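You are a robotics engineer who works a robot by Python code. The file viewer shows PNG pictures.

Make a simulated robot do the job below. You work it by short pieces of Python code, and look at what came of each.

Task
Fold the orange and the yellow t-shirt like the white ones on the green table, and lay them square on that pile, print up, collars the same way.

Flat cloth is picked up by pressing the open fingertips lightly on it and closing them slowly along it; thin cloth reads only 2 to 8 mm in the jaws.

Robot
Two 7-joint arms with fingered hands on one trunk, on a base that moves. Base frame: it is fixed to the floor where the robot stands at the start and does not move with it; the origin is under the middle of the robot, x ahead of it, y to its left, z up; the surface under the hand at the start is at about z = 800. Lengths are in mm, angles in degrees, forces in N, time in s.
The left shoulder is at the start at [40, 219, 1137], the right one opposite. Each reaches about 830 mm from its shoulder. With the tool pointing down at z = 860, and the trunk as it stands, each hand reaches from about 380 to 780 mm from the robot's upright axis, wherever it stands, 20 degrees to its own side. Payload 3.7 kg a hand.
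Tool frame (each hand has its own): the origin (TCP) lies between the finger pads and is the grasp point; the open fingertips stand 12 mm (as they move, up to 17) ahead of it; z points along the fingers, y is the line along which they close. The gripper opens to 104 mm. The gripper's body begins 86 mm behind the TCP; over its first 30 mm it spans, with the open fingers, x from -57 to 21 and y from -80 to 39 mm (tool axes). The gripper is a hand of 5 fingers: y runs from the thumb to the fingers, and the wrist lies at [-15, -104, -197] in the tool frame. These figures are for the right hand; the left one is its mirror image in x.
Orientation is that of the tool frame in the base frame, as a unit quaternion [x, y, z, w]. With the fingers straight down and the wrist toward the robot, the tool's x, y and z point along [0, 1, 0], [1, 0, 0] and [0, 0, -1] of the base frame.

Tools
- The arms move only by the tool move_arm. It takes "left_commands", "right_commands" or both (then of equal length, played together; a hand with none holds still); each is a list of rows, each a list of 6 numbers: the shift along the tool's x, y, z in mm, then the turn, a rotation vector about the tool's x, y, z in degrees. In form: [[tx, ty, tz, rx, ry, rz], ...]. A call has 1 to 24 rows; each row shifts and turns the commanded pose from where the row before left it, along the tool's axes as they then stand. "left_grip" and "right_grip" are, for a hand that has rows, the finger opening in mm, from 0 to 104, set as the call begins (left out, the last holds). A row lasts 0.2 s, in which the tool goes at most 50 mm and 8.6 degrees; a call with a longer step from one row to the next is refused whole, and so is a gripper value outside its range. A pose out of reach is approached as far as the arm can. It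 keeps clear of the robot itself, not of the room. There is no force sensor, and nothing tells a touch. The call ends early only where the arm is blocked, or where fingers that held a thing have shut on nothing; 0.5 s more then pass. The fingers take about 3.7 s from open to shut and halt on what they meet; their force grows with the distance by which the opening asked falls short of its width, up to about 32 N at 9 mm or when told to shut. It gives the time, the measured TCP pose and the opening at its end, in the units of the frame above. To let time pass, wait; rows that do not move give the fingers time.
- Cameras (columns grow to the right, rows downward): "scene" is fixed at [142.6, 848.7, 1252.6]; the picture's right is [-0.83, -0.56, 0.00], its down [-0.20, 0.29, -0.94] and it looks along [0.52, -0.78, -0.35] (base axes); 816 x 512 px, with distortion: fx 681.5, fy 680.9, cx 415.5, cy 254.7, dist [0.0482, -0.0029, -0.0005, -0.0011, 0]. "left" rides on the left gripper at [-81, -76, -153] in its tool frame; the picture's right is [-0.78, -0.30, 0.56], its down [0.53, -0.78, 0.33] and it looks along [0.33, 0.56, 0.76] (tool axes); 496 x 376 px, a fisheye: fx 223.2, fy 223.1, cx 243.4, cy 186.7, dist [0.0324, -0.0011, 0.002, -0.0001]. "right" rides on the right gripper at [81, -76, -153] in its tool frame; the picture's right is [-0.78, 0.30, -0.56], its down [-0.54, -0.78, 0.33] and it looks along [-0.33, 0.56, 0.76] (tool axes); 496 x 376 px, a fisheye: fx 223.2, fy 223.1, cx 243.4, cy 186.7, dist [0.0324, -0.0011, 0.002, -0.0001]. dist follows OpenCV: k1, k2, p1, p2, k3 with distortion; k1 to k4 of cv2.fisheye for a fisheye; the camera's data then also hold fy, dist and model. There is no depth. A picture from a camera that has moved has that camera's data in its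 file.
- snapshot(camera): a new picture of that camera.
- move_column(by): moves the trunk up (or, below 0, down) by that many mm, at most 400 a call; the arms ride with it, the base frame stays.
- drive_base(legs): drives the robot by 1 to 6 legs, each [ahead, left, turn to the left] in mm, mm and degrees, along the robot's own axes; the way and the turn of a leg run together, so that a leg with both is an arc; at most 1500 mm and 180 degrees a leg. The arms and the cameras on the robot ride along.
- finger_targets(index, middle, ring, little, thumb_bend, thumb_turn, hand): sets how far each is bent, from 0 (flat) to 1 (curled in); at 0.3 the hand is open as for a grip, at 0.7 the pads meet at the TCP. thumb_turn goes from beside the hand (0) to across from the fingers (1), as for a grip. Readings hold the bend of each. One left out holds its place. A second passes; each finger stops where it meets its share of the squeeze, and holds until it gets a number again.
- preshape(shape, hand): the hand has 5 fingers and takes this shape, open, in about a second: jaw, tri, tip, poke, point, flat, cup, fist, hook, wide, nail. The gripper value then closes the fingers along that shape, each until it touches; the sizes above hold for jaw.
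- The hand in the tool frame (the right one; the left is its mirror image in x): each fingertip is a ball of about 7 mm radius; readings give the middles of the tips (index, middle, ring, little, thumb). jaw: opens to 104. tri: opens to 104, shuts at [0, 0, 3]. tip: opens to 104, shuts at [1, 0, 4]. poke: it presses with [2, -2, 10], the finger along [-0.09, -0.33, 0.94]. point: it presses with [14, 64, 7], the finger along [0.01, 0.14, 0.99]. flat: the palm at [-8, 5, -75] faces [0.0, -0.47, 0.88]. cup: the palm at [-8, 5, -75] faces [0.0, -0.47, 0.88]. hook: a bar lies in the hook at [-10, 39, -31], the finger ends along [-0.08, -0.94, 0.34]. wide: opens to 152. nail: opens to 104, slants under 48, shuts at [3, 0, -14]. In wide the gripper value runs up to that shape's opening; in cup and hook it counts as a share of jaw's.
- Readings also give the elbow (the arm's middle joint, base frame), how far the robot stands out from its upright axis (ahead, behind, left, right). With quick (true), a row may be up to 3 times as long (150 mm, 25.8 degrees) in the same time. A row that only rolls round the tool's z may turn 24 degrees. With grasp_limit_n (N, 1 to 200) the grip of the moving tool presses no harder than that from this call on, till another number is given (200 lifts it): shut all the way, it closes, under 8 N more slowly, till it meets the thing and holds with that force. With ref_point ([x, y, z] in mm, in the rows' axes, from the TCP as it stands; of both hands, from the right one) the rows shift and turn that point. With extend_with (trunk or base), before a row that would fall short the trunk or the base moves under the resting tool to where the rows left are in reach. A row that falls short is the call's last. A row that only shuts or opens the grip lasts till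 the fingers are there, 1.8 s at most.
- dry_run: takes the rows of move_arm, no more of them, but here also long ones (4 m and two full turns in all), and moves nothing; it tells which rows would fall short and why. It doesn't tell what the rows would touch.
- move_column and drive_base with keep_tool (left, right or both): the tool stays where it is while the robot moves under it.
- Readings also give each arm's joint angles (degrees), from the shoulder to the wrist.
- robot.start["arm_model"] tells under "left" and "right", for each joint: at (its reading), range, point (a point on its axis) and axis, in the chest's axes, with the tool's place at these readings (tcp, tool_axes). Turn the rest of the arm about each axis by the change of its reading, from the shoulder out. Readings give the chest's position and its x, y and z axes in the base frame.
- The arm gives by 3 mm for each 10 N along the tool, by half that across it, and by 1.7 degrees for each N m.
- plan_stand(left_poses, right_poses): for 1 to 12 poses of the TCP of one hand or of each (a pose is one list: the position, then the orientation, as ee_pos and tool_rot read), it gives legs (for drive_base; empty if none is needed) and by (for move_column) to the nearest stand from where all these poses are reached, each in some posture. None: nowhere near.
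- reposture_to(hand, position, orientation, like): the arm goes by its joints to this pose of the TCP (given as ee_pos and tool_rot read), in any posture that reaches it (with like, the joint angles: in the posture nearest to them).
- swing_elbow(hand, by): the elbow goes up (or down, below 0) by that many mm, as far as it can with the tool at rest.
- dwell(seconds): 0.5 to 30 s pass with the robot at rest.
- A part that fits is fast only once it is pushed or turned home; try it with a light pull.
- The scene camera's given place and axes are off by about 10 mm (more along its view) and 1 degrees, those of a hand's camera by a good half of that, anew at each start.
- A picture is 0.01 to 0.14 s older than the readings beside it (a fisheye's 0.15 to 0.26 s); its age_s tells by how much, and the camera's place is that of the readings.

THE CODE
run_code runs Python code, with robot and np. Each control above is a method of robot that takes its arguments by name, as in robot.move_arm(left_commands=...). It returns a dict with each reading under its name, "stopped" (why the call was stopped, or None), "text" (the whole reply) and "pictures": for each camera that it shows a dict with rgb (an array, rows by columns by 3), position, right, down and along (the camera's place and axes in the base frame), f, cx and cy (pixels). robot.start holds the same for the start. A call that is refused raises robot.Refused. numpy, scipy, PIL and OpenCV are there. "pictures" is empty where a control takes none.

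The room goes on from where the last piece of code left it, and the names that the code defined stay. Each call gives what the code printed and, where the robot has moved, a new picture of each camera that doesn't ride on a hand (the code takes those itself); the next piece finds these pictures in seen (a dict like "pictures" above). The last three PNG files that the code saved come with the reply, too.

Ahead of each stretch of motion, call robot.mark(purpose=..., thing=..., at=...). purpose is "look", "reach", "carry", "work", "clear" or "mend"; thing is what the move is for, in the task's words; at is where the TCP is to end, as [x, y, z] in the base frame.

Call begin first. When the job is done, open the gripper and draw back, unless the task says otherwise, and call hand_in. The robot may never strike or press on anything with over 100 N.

Request:
begin()

```text
The code runs in /workdir/runs/start0.
clock: 0.0
left_ee_pos: [511.7, 336.9, 1115.2]
left_tool_rot: [0.704, 0.71, -0.001, 0.001]
left_grip_width: 103.7
left_shape: jaw
left_bend: [0.3, 0.3, 0.3, 0.3, 0.3, 0.97]
left_fingertips: [[-6.3, 58.7, 3.3], [10.7, 58.7, 3.2], [28.3, 60.1, -0.3], [43.1, 56.7, -18.9], [0.0, -59.8, 2.0]]
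left_joint angles: [82.5, 58.3, -44.4, 99.5, 69.0, -98.7, 31.0]
left_elbow: [218.9, 482.0, 1127.8]
right_ee_pos: [557.0, -53.9, 1067.6]
right_tool_rot: [0.708, 0.706, 0.0, 0.0]
right_grip_width: 103.7
right_shape: jaw
right_bend: [0.3, 0.3, 0.3, 0.3, 0.3, 0.97]
right_fingertips: [[6.1, 57.9, 3.5], [-10.8, 59.2, 4.0], [-28.1, 59.4, -0.5], [-43.1, 57.0, -19.8], [0.0, -58.7, 2.0]]
right_joint angles: [88.2, 20.1, -63.1, 91.6, -126.5, 100.1, -120.5]
right_elbow: [343.8, -312.0, 1137.0]
trunk travel left (down, up): [-374.0, 97.0]
robot x, y, heading: [-0.3, -3.3, 0.1]
stands out: [630.0, 360.0, 560.0, 380.0]
chest position: [2.6, 1.5, 1136.7]
chest axes: [[1.0, 0.0, -0.0025], [0.0, 1.0, -0.0013], [0.0025, 0.0013, 1.0]]
at 0 s; pictures: scene
```

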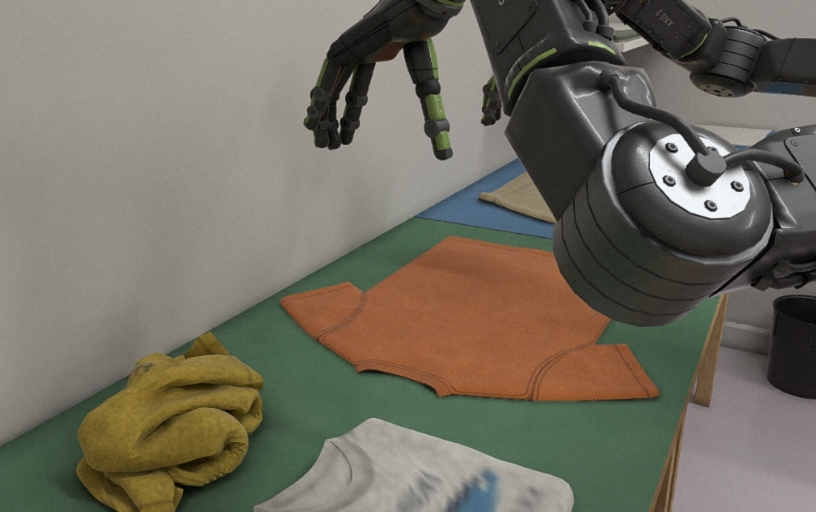

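```python
from PIL import Image
import numpy as np, cv2
print(robot.start.keys())
print(robot.start['arm_model'])
P={}
for c in ['scene','left','right']:
    r=robot.snapshot(camera=c)
    print(r.keys() if c=='scene' else '')
    p=r['pictures'][c]
    print({k:v for k,v in p.items() if k!='rgb'})
    P[c]=p
    im=Image.fromarray(p['rgb']); im=im.resize((im.width*2,im.height*2),Image.LANCZOS); im.save(f'{c}0.png')
```

```text
dict_keys(['stopped', 'text', 'clock', 'left_ee_pos', 'left_tool_rot', 'left_grip_width', 'left_shape', 'left_bend', 'left_fingertips', 'left_joint angles', 'left_elbow', 'right_ee_pos', 'right_tool_rot', 'right_grip_width', 'right_shape', 'right_bend', 'right_fingertips', 'right_joint angles', 'right_elbow', 'trunk travel left (down, up)', 'robot x, y, heading', 'stands out', 'chest position', 'chest axes', 'pictures', 'arm_model'])
{'left': {'at': [82.5, 58.27, -44.4, 99.54, 69.05, -98.75, 31.05], 'range': [[-66.0, 170.0], [-23.0, 147.0], [-147.0, 147.0], [2.0, 144.0], [-164.0, 164.0], [-115.0, 115.0], [-172.0, 172.0]], 'point': [[37.2, 149.2, 0.9], [37.2, 217.7, 1.0], [86.8, 298.6, -5.3], [216.2, 480.1, -7.4], [283.7, 448.4, 52.8], [400.3, 347.9, 179.0], [433.7, 348.2, 135.3]], 'axis': [[0.0, -1.0, -0.0013], [0.128, -0.0013, 0.9918], [-0.5215, -0.8507, 0.0662], [0.5131, -0.3747, -0.7722], [-0.5858, 0.5047, -0.6341], [-0.4024, -0.8603, -0.313], [-0.6062, -0.0058, 0.7953]], 'slides': [False, False, False, False, False, False, False], 'tcp': [506.0, 333.9, -17.6], 'tool_axes': [[-0.0091, 1.0, 0.0004], [0.9999, 0.0091, 0.0055], [0.0055, 0.0005, -1.0]]}, 'right': {'at': [88.23, 20.15, -63.13, 91.56, -126.45, 100.12, -120.53], 'range': [[-66.0, 170.0], [-23.0, 147.0], [-147.0, 147.0], [2.0, 144.0], [-164.0, 164.0], [-115.0, 115.0], [-172.0, 172.0]],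 'point': [[37.2, -152.1, 0.5], [37.2, -220.6, 0.4], [126.5, -253.4, -2.2], [341.3, -313.1, 0.7], [387.8, -240.3, 42.1], [446.4, -71.9, 130.6], [479.7, -71.9, 86.9]], 'axis': [[0.0, -1.0, -0.0013], [-0.0283, 0.0013, -0.9996], [0.9384, -0.3444, -0.027], [-0.1304, -0.4255, 0.8955], [0.2944, 0.8459, 0.4448], [-0.6841, 0.5115, -0.52], [0.6053, 0.0002, -0.796]], 'slides': [False, False, False, False, False, False, False], 'tcp': [551.7, -56.7, -66.1], 'tool_axes': [[0.0032, 1.0, 0.0027], [1.0, -0.0032, 0.0044], [0.0044, 0.0027, -1.0]]}}
dict_keys(['stopped', 'text', 'taken', 'pictures'])
{'position': array([ 142.6,  848.7, 1252.6]), 'right': array([-0.8295, -0.5585,  0.    ]), 'down': array([-0.1951,  0.2898, -0.937 ]), 'along': array([ 0.5233, -0.7772, -0.3494]), 'f': 681.5, 'cx': 415.5, 'cy': 254.7, 'fy': 680.9, 'dist': array([ 0.0482, -0.0029, -0.0005, -0.0011,  0.    ]), 'model': 'radial', 'age_s': 0.092}

{'position': array([ 436.1,  254.8, 1268.2]), 'right': array([-0.2894, -0.7792, -0.556 ]), 'down': array([-0.7815,  0.5277, -0.3329]), 'along': array([ 0.5528,  0.3381, -0.7616]), 'f': 223.2, 'cx': 243.4, 'cy': 186.7, 'fy': 223.1, 'dist': array([ 0.0324, -0.0011,  0.002 , -0.0001]), 'model': 'fisheye', 'age_s': 0.168}

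{'position': array([ 480.5,   27.6, 1220.2]), 'right': array([ 0.2939, -0.778 ,  0.5554]), 'down': array([-0.7792, -0.5315, -0.3321]), 'along': array([ 0.5536, -0.3351, -0.7625]), 'f': 223.2, 'cx': 243.4, 'cy': 186.7, 'fy': 223.1, 'dist': array([ 0.0324, -0.0011,  0.002 , -0.0001]), 'model': 'fisheye', 'age_s': 0.215}
at 0 s; pictures: scene0.png, left0.png, right0.png
```

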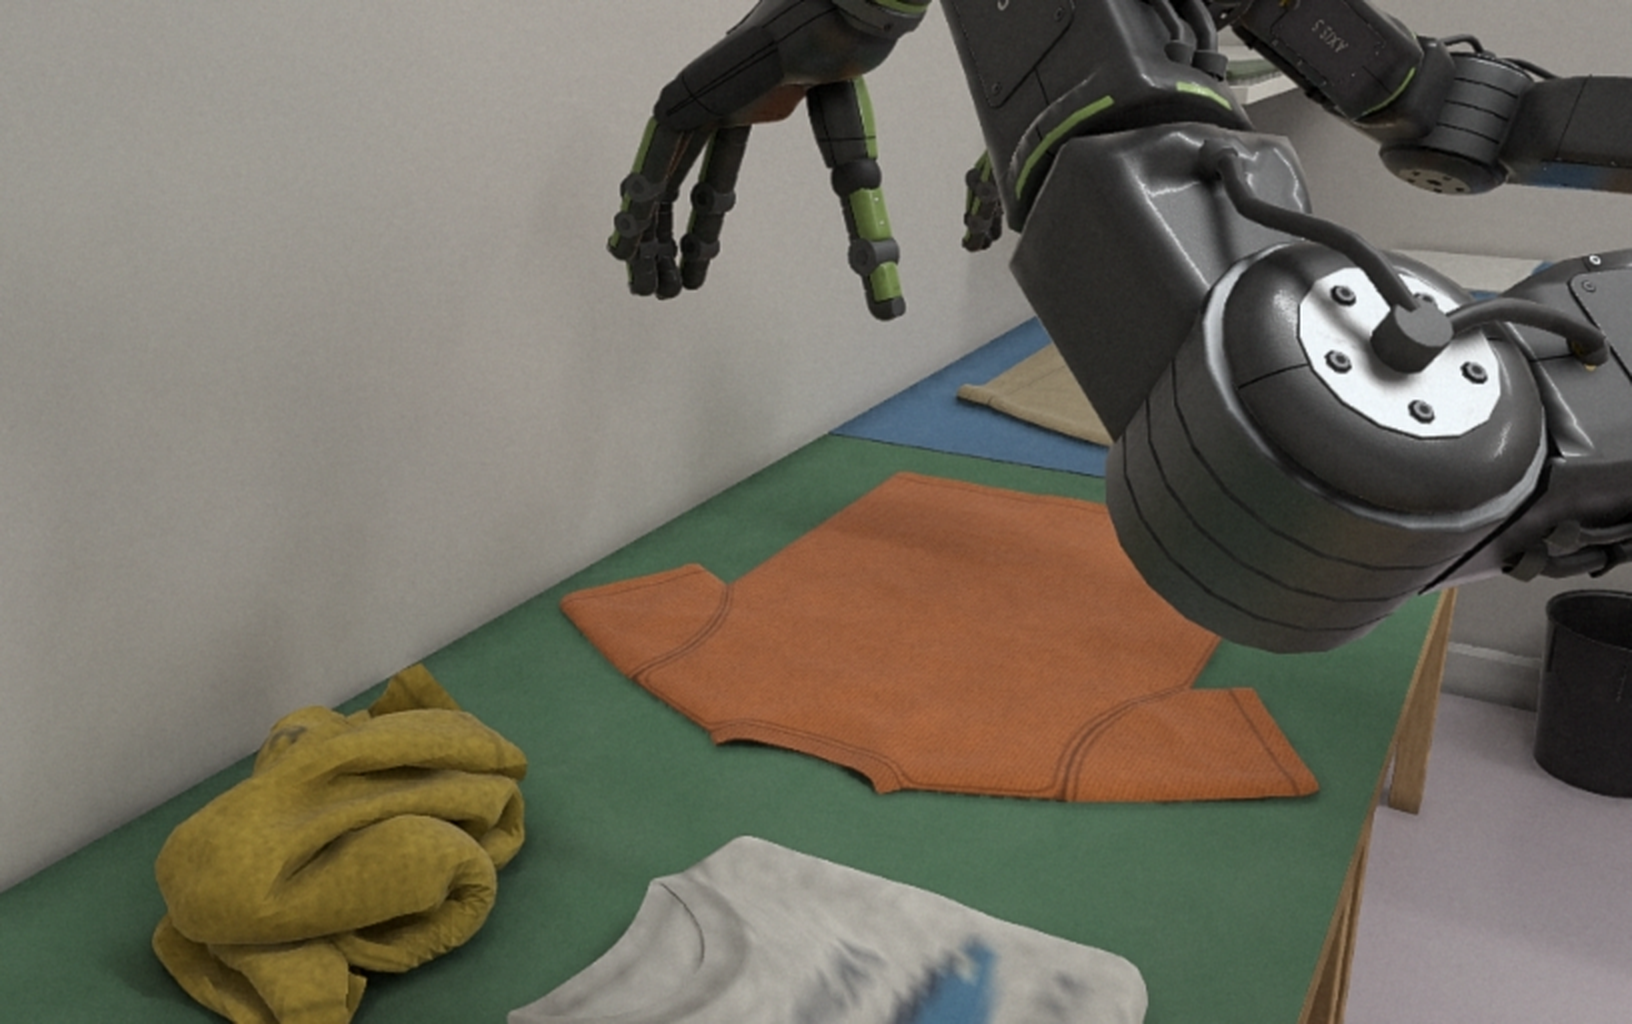

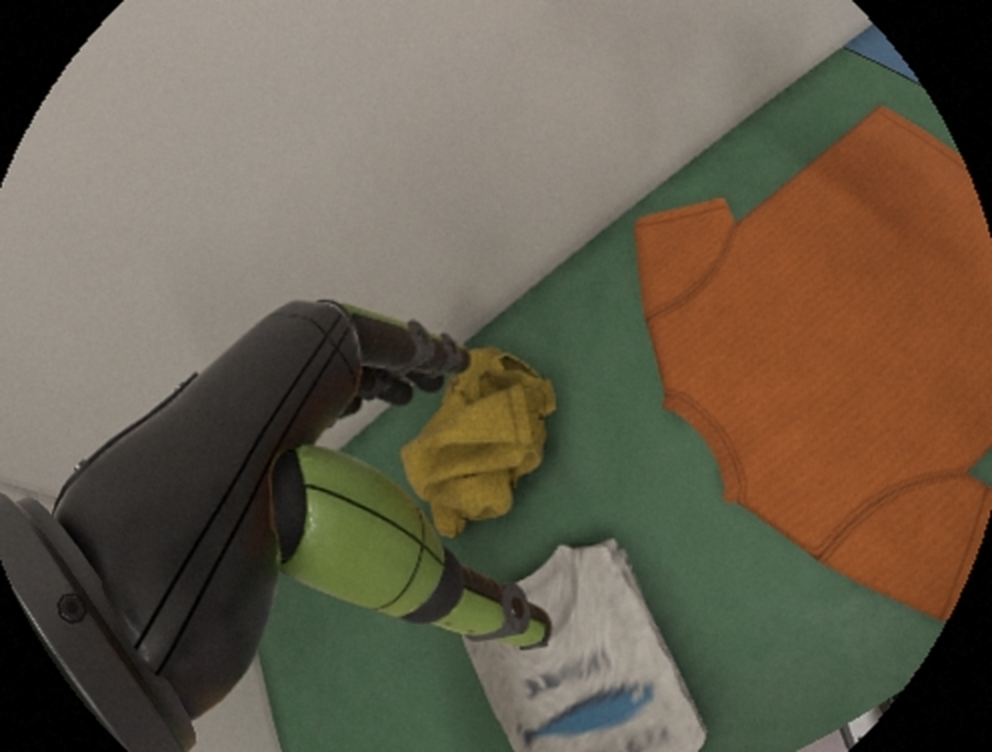

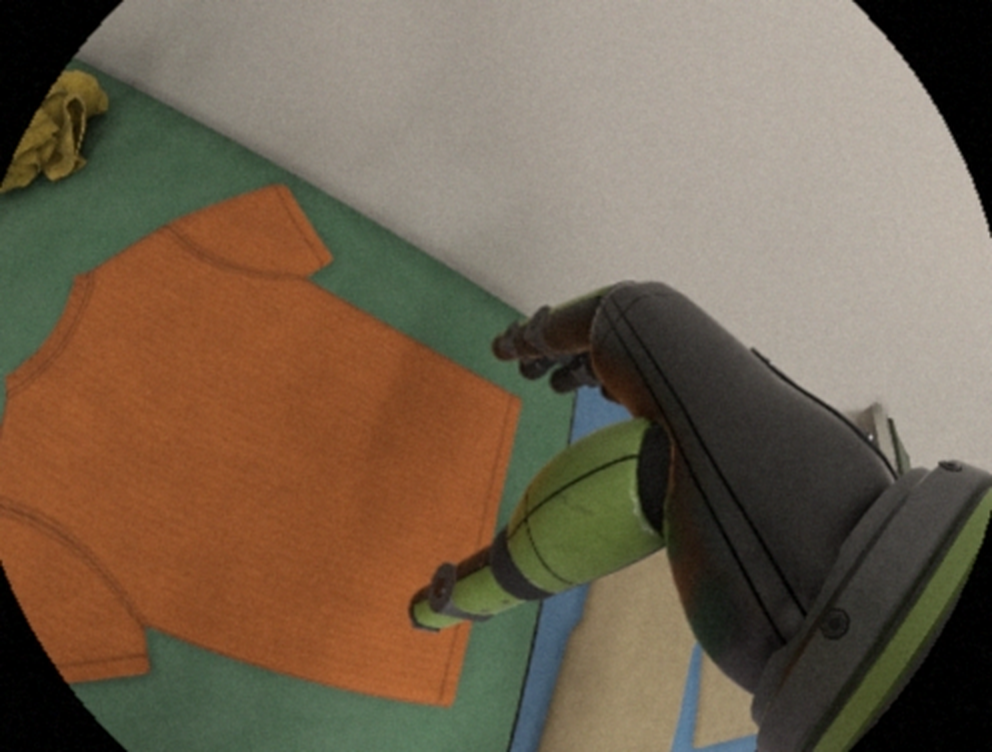

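```python
from PIL import ImageDraw
from scipy.spatial.transform import Rotation as Rot
def proj(p,X):
    X=np.asarray(X,float); d=X-p['position']
    x=d@p['right'];y=d@p['down'];z=d@p['along']
    k=p['dist']
    if p['model']=='fisheye':
        r=np.hypot(x,y)+1e-9; th=np.arctan2(r,z)
        td=th*(1+k[0]*th**2+k[1]*th**4+k[2]*th**6+k[3]*th**8)
        u=p['f']*td*x/r+p['cx']; v=p['fy']*td*y/r+p['cy']; ok=th<1.5
    else:
        ok=z>1; z=np.where(ok,z,1)
        a=x/z;b=y/z;r2=a*a+b*b; s=1+k[0]*r2+k[1]*r2**2+k[4]*r2**3
        u=p['f']*(a*s+2*k[2]*a*b+k[3]*(r2+2*a*a))+p['cx']; v=p['fy']*(b*s+k[2]*(r2+2*b*b)+2*k[3]*a*b)+p['cy']
        ok=ok&(r2<1.5)
    return np.stack([u,v],-1),ok
def ray(p,uv):
    K=np.array([[p['f'],0,p['cx']],[0,p['fy'],p['cy']],[0,0,1]])
    k=np.array(p['dist'],float)
    if p['model']=='fisheye':
        a=(uv[0]-p['cx'])/p['f'];b=(uv[1]-p['cy'])/p['fy'];td=np.hypot(a,b)+1e-12;th=td
        for i in range(20): th=td/(1+k[0]*th**2+k[1]*th**4+k[2]*th**6+k[3]*th**8)
        v=np.array([np.sin(th)*a/td,np.sin(th)*b/td,np.cos(th)])
    else:
        a,b=cv2.undistortPoints(np.array([[uv]],float),K,k)[0,0]; v=np.array([a,b,1]);v/=np.linalg.norm(v)
    return v[0]*p['right']+v[1]*p['down']+v[2]*p['along']
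def hit(p,uv,z=800):
    d=ray(p,uv); return p['position']+d*(z-p['position'][2])/d[2]
def tri(obs):
    A=np.zeros((3,3));b=np.zeros(3)
    for p,uv in obs:
        d=ray(p,uv);M=np.eye(3)-np.outer(d,d);A+=M;b+=M@p['position']
    X=np.linalg.solve(A,b)
    return X.round(1),[round(float(np.linalg.norm(np.cross(X-p['position'],ray(p,uv)))),1) for p,uv in obs]
def ortho(p,z=800,xr=(250,1000),yr=(-500,750),s=1.0,grid=50,name=None):
    xs=np.arange(xr[1],xr[0],-1/s);ys=np.arange(yr[1],yr[0],-1/s)
    Y,X=np.meshgrid(ys,xs)
    uv,ok=proj(p,np.stack([X,Y,np.full_like(X,z)],-1))
    uv[~ok]=-10
    im=cv2.remap(np.ascontiguousarray(p['rgb']),uv[...,0].astype('f4'),uv[...,1].astype('f4'),cv2.INTER_CUBIC)
    I=Image.fromarray(im);D=ImageDraw.Draw(I,'RGBA')
    if grid:
        for x in range(int(np.ceil(xr[0]/grid))*grid,int(xr[1])+1,grid):
            v=(xr[1]-x)*s;D.line([0,v,I.width,v],fill=(255,255,255,80 if x%100==0 else 30));D.text((2,v),str(x),fill=(255,255,0,255))
        for y in range(int(np.ceil(yr[0]/grid))*grid,int(yr[1])+1,grid):
            u=(yr[1]-y)*s;D.line([u,0,u,I.height],fill=(255,255,255,80 if y%100==0 else 30));D.text((u+2,2),str(y),fill=(255,255,0,255))
    if name:I.save(name)
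    return I
for c in P: ortho(P[c],name=f'o_{c}.png',s=1.2)
```

```text
at 0 s; pictures: o_scene.png, o_left.png, o_right.png
```

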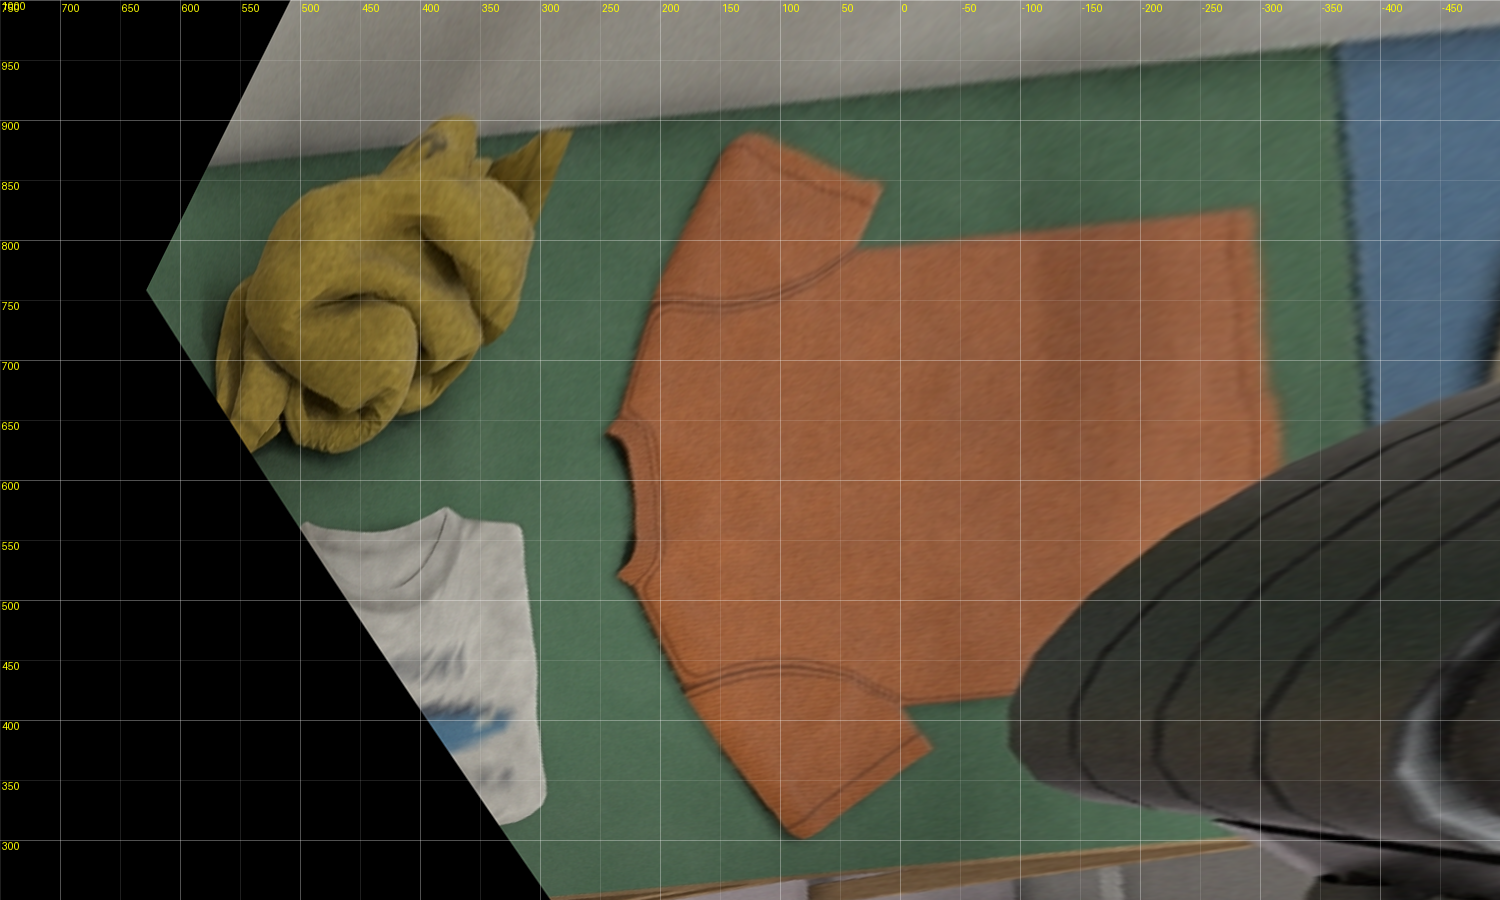

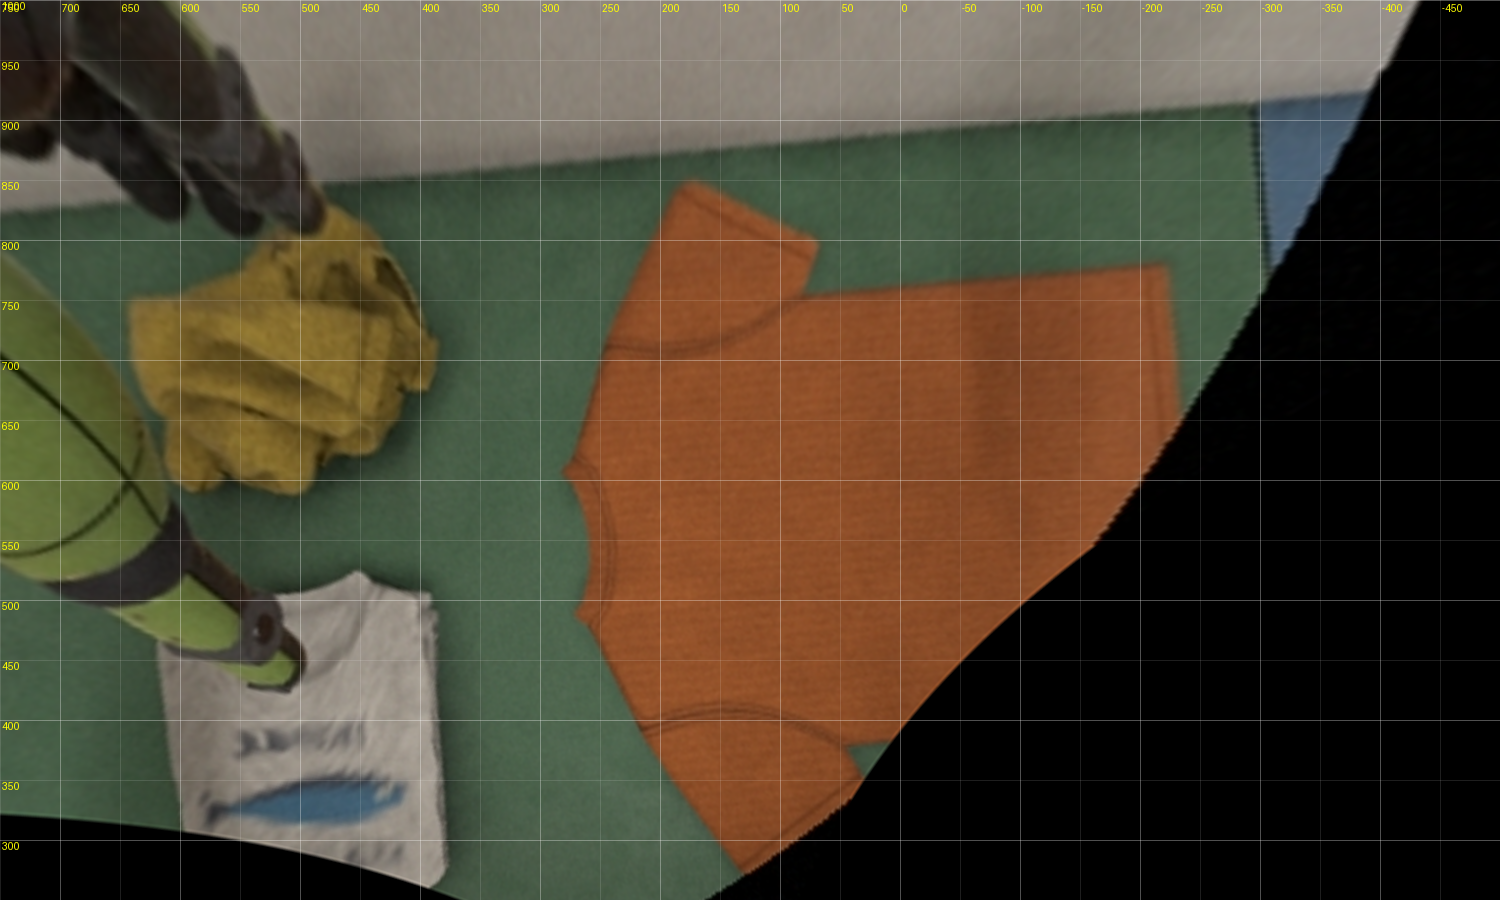

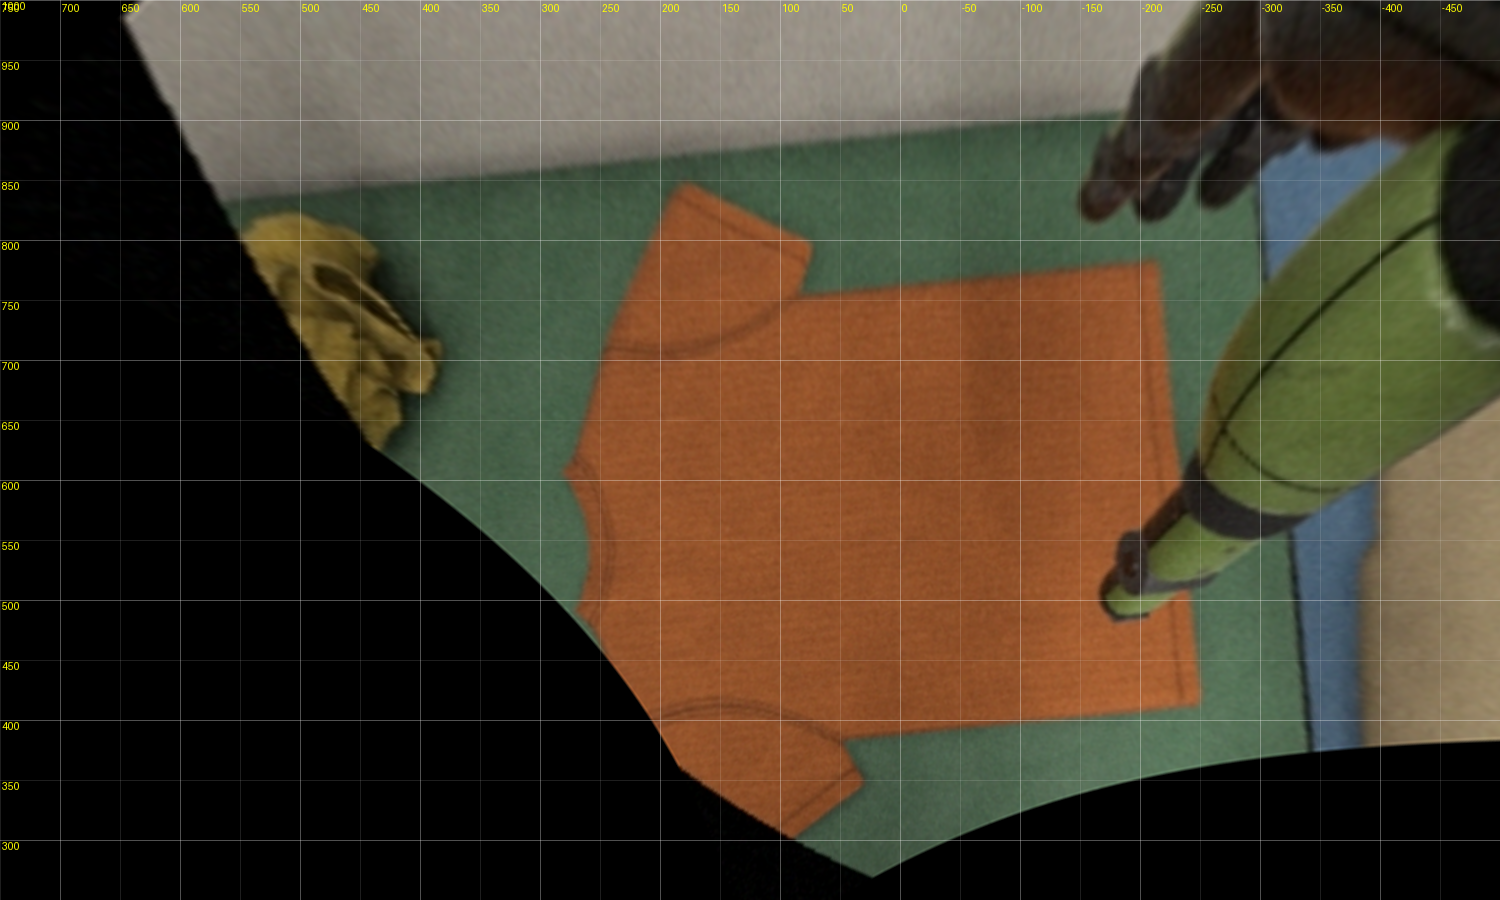

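```python
import time
def crop(p,box,s=5,name=None,step=20,gamma=1.0):
    rgb=p['rgb'] if gamma==1 else (255*(p['rgb']/255.)**gamma).astype('u1')
    I=Image.fromarray(rgb).crop(box).resize(((box[2]-box[0])*s,(box[3]-box[1])*s),Image.BICUBIC)
    D=ImageDraw.Draw(I,'RGBA')
    if step:
      for u in range((box[0]//step+1)*step,box[2],step):
        x=(u-box[0]+.5)*s;D.line([x,0,x,I.height],fill=(255,255,255,45));D.text((x+2,2),str(u),fill=(255,255,0,255))
      for v in range((box[1]//step+1)*step,box[3],step):
        y=(v-box[1]+.5)*s;D.line([0,y,I.width,y],fill=(255,255,255,45));D.text((2,y+2),str(v),fill=(255,255,0,255))
    if name:I.save(name)
    return I
crop(P['left'],(110,150,400,376),5,'a.png')
crop(P['scene'],(240,190,740,512),3,'b.png')
crop(P['scene'],(40,310,300,512),5,'c.png')
```

```text
at 0 s; pictures: a.png, b.png, c.png
```

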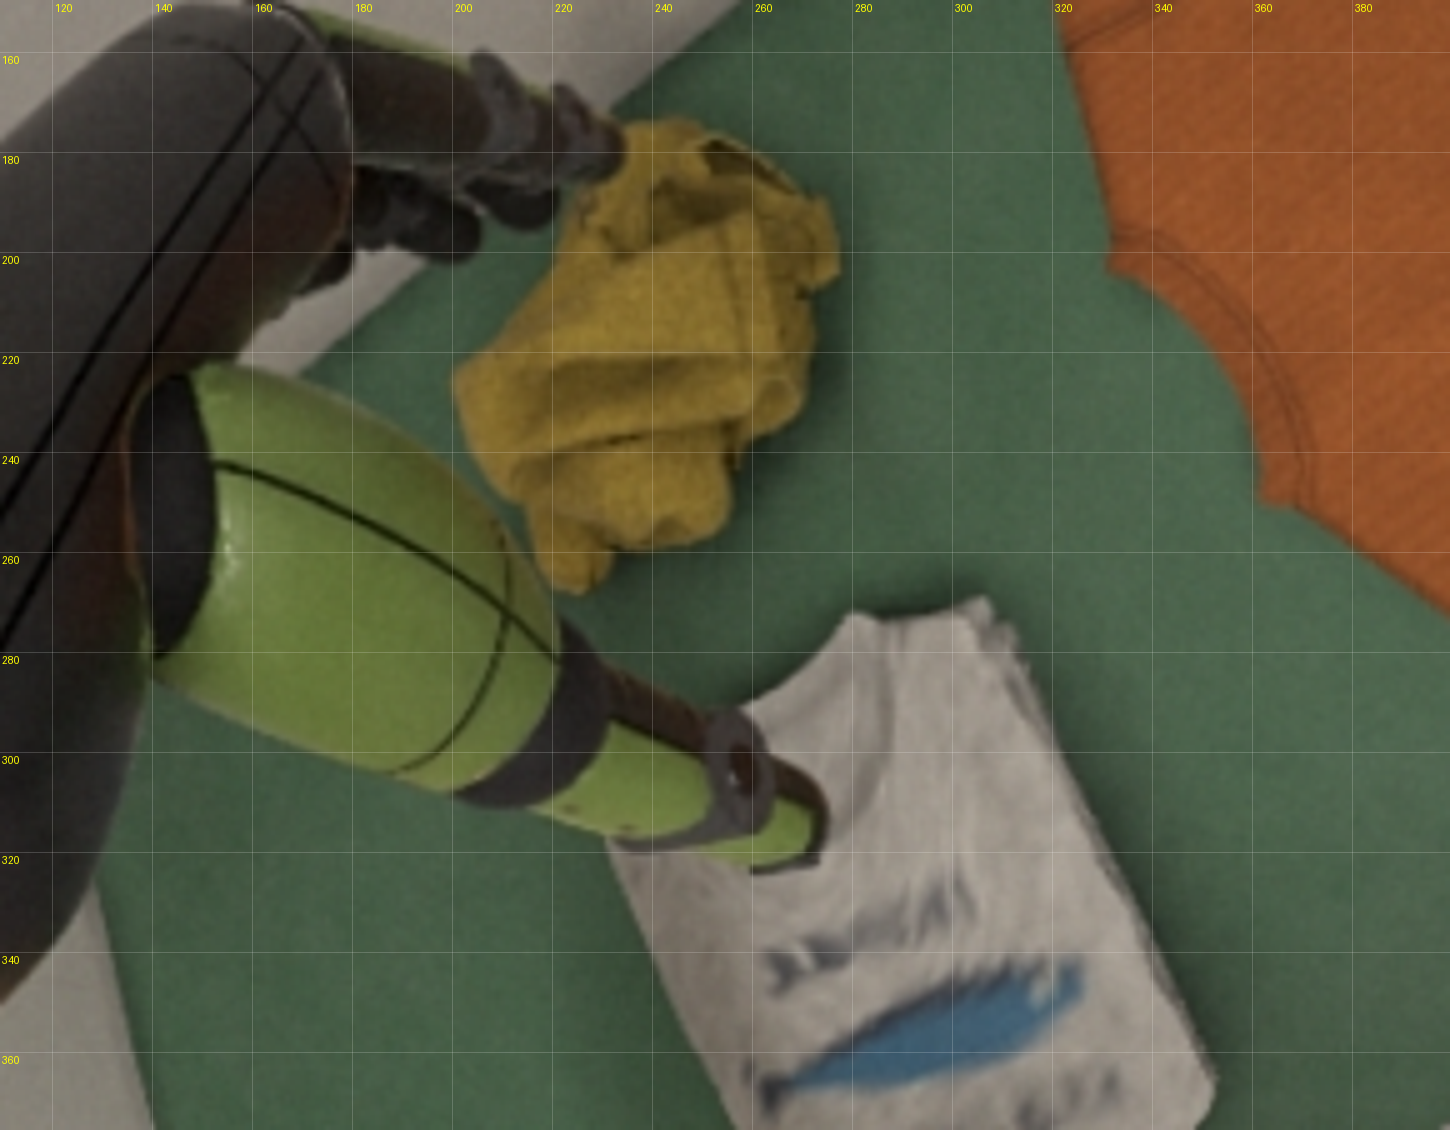

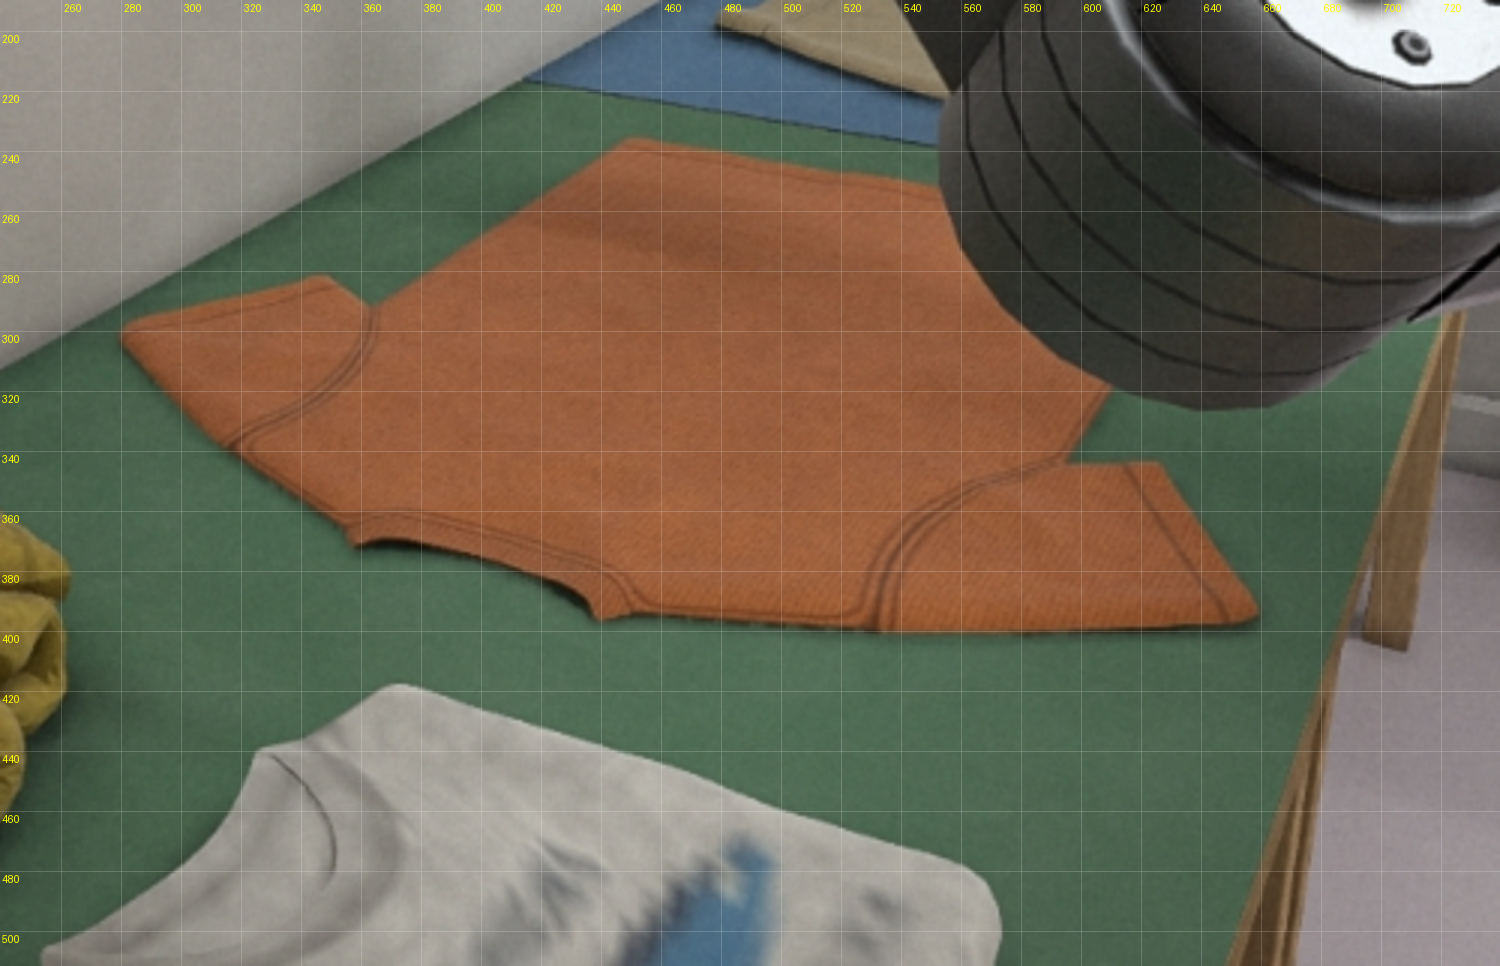

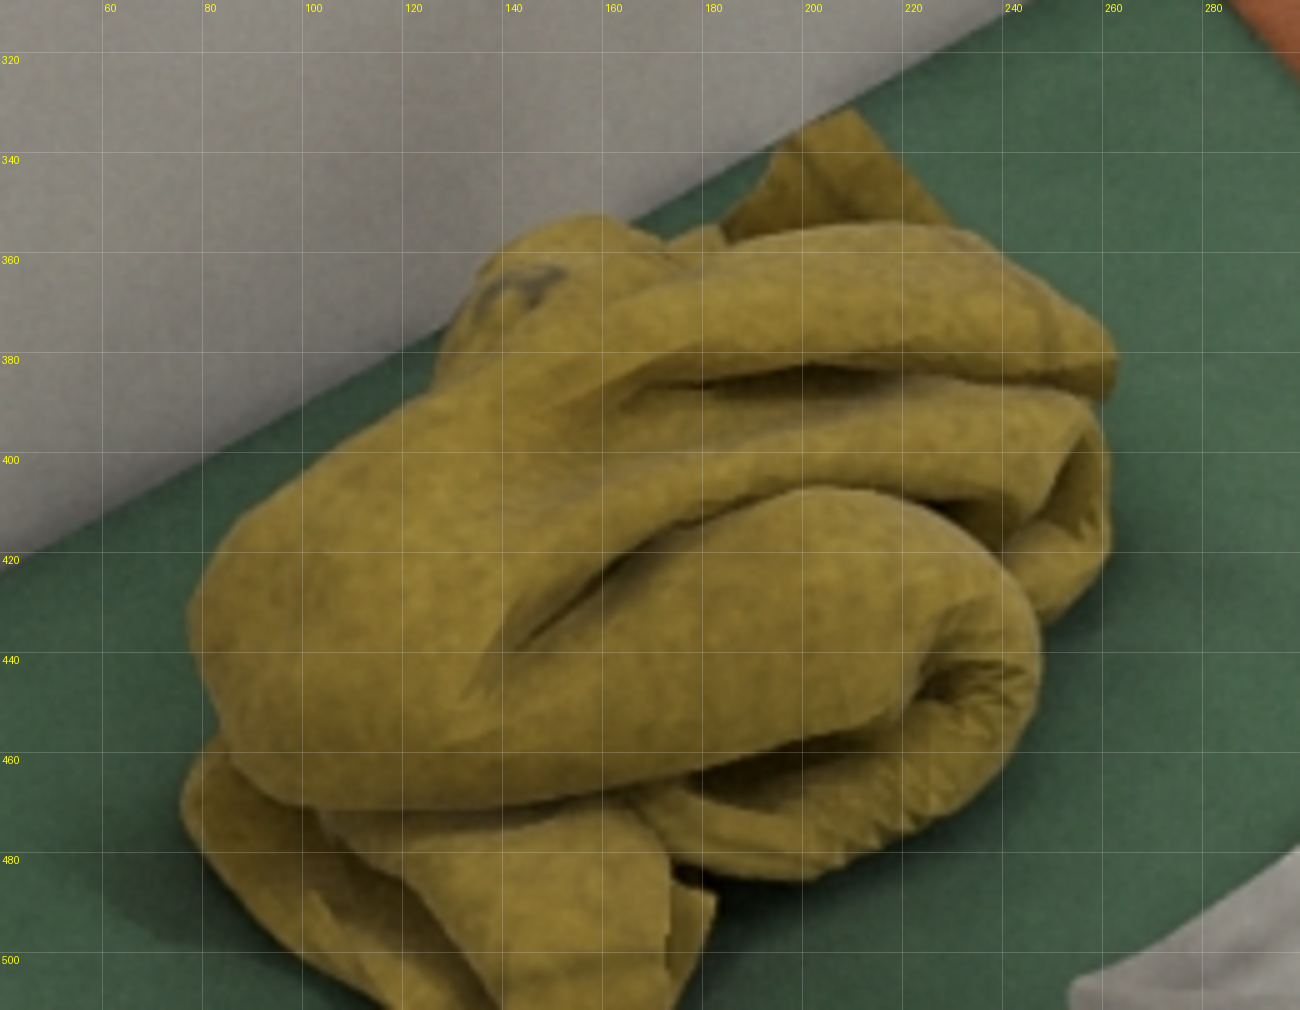

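```python
from scipy.optimize import least_squares
# points read off the ortho pictures (z=800) -> back to pixels
def o2w(px,py,s=1.2): return np.array([1000-py/s,750-px/s,800.])
Lp={'slvF_top':(686,178),'slvF_low':(819,241),'pitF':(801,297),'hemF':(1168,263),'colF':(561,471),'colN':(574,615),'shF':(604,347),'pitN':(847,746),'tblc':(1252,103)}
Rp={'slvF_top':(680,181),'slvF_low':(813,241),'pitF':(798,297),'hemF':(1158,261),'colF':(563,471),'colN':(573,614),'shF':(604,347),'pitN':(845,740)}
Sp={'slvF_top':(279,299),'slvF_low':(347,281),'pitF':(363.5,292),'hemF':(448,235),'colF':(357,371),'colN':(438,396),'shF':(315,338),'pitN':(594,344),'tblc':(413,216)}
Lpx={k:proj(P['left'],o2w(*v))[0] for k,v in Lp.items()}
Rpx={k:proj(P['right'],o2w(*v))[0] for k,v in Rp.items()}
for k in Rp: print(k,tri([(P['left'],Lpx[k]),(P['right'],Rpx[k])]), tri([(P['left'],Lpx[k]),(P['scene'],Sp[k])]))
def pert(p,x):
    q=dict(p);R=Rot.from_rotvec(np.radians(x[3:6])).as_matrix()
    q['position']=p['position']+x[:3]
    for k in['right','down','along']: q[k]=R@p[k]
    return q
keys=list(Lp)
# fingertips of the left hand in the scene picture
def tool2base(pos,q,v): return np.array(pos)+Rot.from_quat(q).apply(v)
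s0=robot.start
ft=tool2base(s0['left_ee_pos'],s0['left_tool_rot'],s0['left_fingertips'])
print(ft,proj(P['scene'],ft)[0])
def res(x):
    S=pert(P['scene'],x[:6]);L=pert(P['left'],x[6:12]);R=pert(P['right'],x[12:18]);z=x[18]
    r=[x[:3]/8,x[3:6]/0.8,x[6:9]/4,x[9:12]/.4,x[12:15]/4,x[15:18]/.4,[(z-803)/8]]
    for i,k in enumerate(keys):
        X=np.array([x[19+2*i],x[20+2*i],z-(4 if k=='tblc' else 0)])
        r.append((proj(S,X)[0]-Sp[k])/1.2);r.append((proj(L,X)[0]-Lpx[k])/0.7)
        if k in Rp:r.append((proj(R,X)[0]-Rpx[k])/0.7)
    r.append((proj(S,ft[4])[0]-np.array([443,150]))/4)
    return np.concatenate(r)
x0=np.r_[np.zeros(18),803,np.concatenate([o2w(*Lp[k])[:2] for k in keys])]
so=least_squares(res,x0);print(so.x[:19].round(2),so.cost)
for i,k in enumerate(keys):print(k,so.x[19+2*i:21+2*i].round(1))
SX=so.x[:6].copy()
print(proj(pert(P['scene'],SX),ft)[0])
```

```text
slvF_top (array([842.9, 180.1, 808.5]), [1.0, 1.0]) (array([831.2, 184.7, 829.9]), [5.0, 5.0])
slvF_low (array([792.4,  71.3, 808.8]), [0.3, 0.3]) (array([779.8,  83.6, 835.6]), [7.3, 7.3])
pitF (array([749.9,  84.2, 803.9]), [0.3, 0.3]) (array([737.8,  96.3, 832.2]), [6.6, 6.6])
hemF (array([ 768.2, -204.4,  818.5]), [0.9, 0.9]) (array([ 751.8, -173.3,  847.2]), [5.8, 5.8])
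colF (array([608.8, 282.9, 796.2]), [0.2, 0.2]) (array([602.2, 283.4, 829.3]), [5.7, 5.7])
colN (array([487.9, 271.9, 800.5]), [0.5, 0.5]) (array([490.5, 273.8, 829.5]), [7.0, 7.0])
shF (array([711.3, 246.9, 799.1]), [0.3, 0.2]) (array([699.5, 249.8, 830.5]), [6.3, 6.3])
pitN (array([380.9,  45.2, 800.2]), [2.6, 2.6]) (array([387.2,  63.4, 836.5]), [4.9, 4.9])
[[ 570.45139009  331.08906832 1111.91713003]
 [ 570.30712021  348.08867101 1111.96904007]
 [ 571.55766726  365.70974855 1115.41922242]
 [ 568.03196781  380.53291828 1133.9773226 ]
 [ 451.90217741  336.38685609 1113.2007258 ]] [[348.93119766 151.99801045]
 [337.91322347 154.97571718]
 [324.71001661 154.4696305 ]
 [315.9491072  137.7455427 ]
 [448.61096747 167.14592321]]
[-1.3950e+01  4.2900e+00 -5.7000e-01  7.9000e-01  3.3000e-01  1.9000e-01
  4.4900e+00 -1.2200e+00 -5.1300e+00  8.0000e-02 -2.0000e-02 -3.0000e-02
  6.9000e-01  2.2100e+00  4.3000e-01  1.2000e-01  5.0000e-02 -3.9000e-01
  8.0732e+02] 9.84506098233762
slvF_top [843.3 180.1]
slvF_low [794.4  72.2]
pitF [748.8  86.1]
hemF [ 775.6 -210.2]
colF [607.4 280.2]
colN [491.  271.5]
shF [708.6 245.3]
pitN [385.3  49.4]
tblc [ 908.7 -283.9]
[[343.31195309 138.9424327 ]
 [332.29205614 141.85035731]
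 [319.09542276 141.3062678 ]
 [310.14002805 124.68311689]
 [440.69930988 153.41737217]]
at 0 s; pictures: none, as the robot has not moved
```

```python
def SC(p): return pert(p,SX)
S0=SC(P['scene'])
for n,a,b in [('collarR',(325,439),(280,272)),('cornerFR',(371,418),(302,273)),('fishnose',(489,468),(325,342)),('near R',(570,485),(351,368)),('neckbottom',(350,480),(274,309))]:
    print(n,tri([(S0,a),(P['left'],b)]))
for uv in [(129,324),(140,375)]: print('table left edge',hit(P['left'],uv))
for uv in [(648,512),(720,295),(0,445),(413,216)]: print('edge',hit(S0,uv))
for n,uv in [('slvN_top',(659,394)),('slvN_low',(626,344)),('shN',(533,400))]: print(n,hit(S0,uv,805))
print('hemN',hit(P['right'],proj(P['right'],o2w(1200,705))[0],805))
ortho(S0,z=835,xr=(200,900),yr=(250,800),s=1.6,name='a.png');ortho(P['left'],z=835,xr=(200,900),yr=(250,800),s=1.6,name='b.png')
import inspect
print([m for m in dir(robot) if not m.startswith('_')])
print(robot.start['text'])
```

```text
collarR (array([518.8, 436.6, 836.6]), [1.4, 1.4])
cornerFR (array([496.5, 391.2, 843.6]), [1.2, 1.2])
fishnose (array([356.7, 397.7, 848.6]), [1.7, 1.7])
near R (array([290.4, 371.4, 843.2]), [1.5, 1.5])
neckbottom (array([452.6, 475.5, 843.6]), [3.2, 3.2])
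table left edge [ 533.52030762 1133.60614571  800.        ]
table left edge [ 325.28112412 1123.85006459  800.        ]
edge [235.85091401 315.45224827 800.        ]
edge [ 285.19967045 -227.27907087  800.        ]
edge [834.17544051 594.17536319 800.        ]
edge [ 913.33760903 -292.17749362  800.        ]
slvN_top [281.37202021 119.24775508 805.        ]
slvN_low [352.27712748  21.0974894  805.        ]
shN [398.07973828 214.21933502 805.        ]
hemN [ 413.36914127 -246.65593858  805.        ]
['Refused', 'start']
clock: 0.0
left_ee_pos: [511.7, 336.9, 1115.2]
left_tool_rot: [0.704, 0.71, -0.001, 0.001]
left_grip_width: 103.7
left_shape: jaw
left_bend: [0.3, 0.3, 0.3, 0.3, 0.3, 0.97]
left_fingertips: [[-6.3, 58.7, 3.3], [10.7, 58.7, 3.2], [28.3, 60.1, -0.3], [43.1, 56.7, -18.9], [0.0, -59.8, 2.0]]
left_joint angles: [82.5, 58.3, -44.4, 99.5, 69.0, -98.7, 31.0]
left_elbow: [218.9, 482.0, 1127.8]
right_ee_pos: [557.0, -53.9, 1067.6]
right_tool_rot: [0.708, 0.706, 0.0, 0.0]
right_grip_width: 103.7
right_shape: jaw
right_bend: [0.3, 0.3, 0.3, 0.3, 0.3, 0.97]
right_fingertips: [[6.1, 57.9, 3.5], [-10.8, 59.2, 4.0], [-28.1, 59.4, -0.5], [-43.1, 57.0, -19.8], [0.0, -58.7, 2.0]]
right_joint angles: [88.2, 20.1, -63.1, 91.6, -126.5, 100.1, -120.5]
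right_elbow: [343.8, -312.0, 1137.0]
trunk travel left (down, up): [-374.0, 97.0]
robot x, y, heading: [-0.3, -3.3, 0.1]
stands out: [630.0, 360.0, 560.0, 380.0]
chest position: [2.6, 1.5, 1136.7]
chest axes: [[1.0, 0.0, -0.0025], [0.0, 1.0, -0.0013], [0.0025, 0.0013, 1.0]]
at 0 s; pictures: a.png, b.png
```

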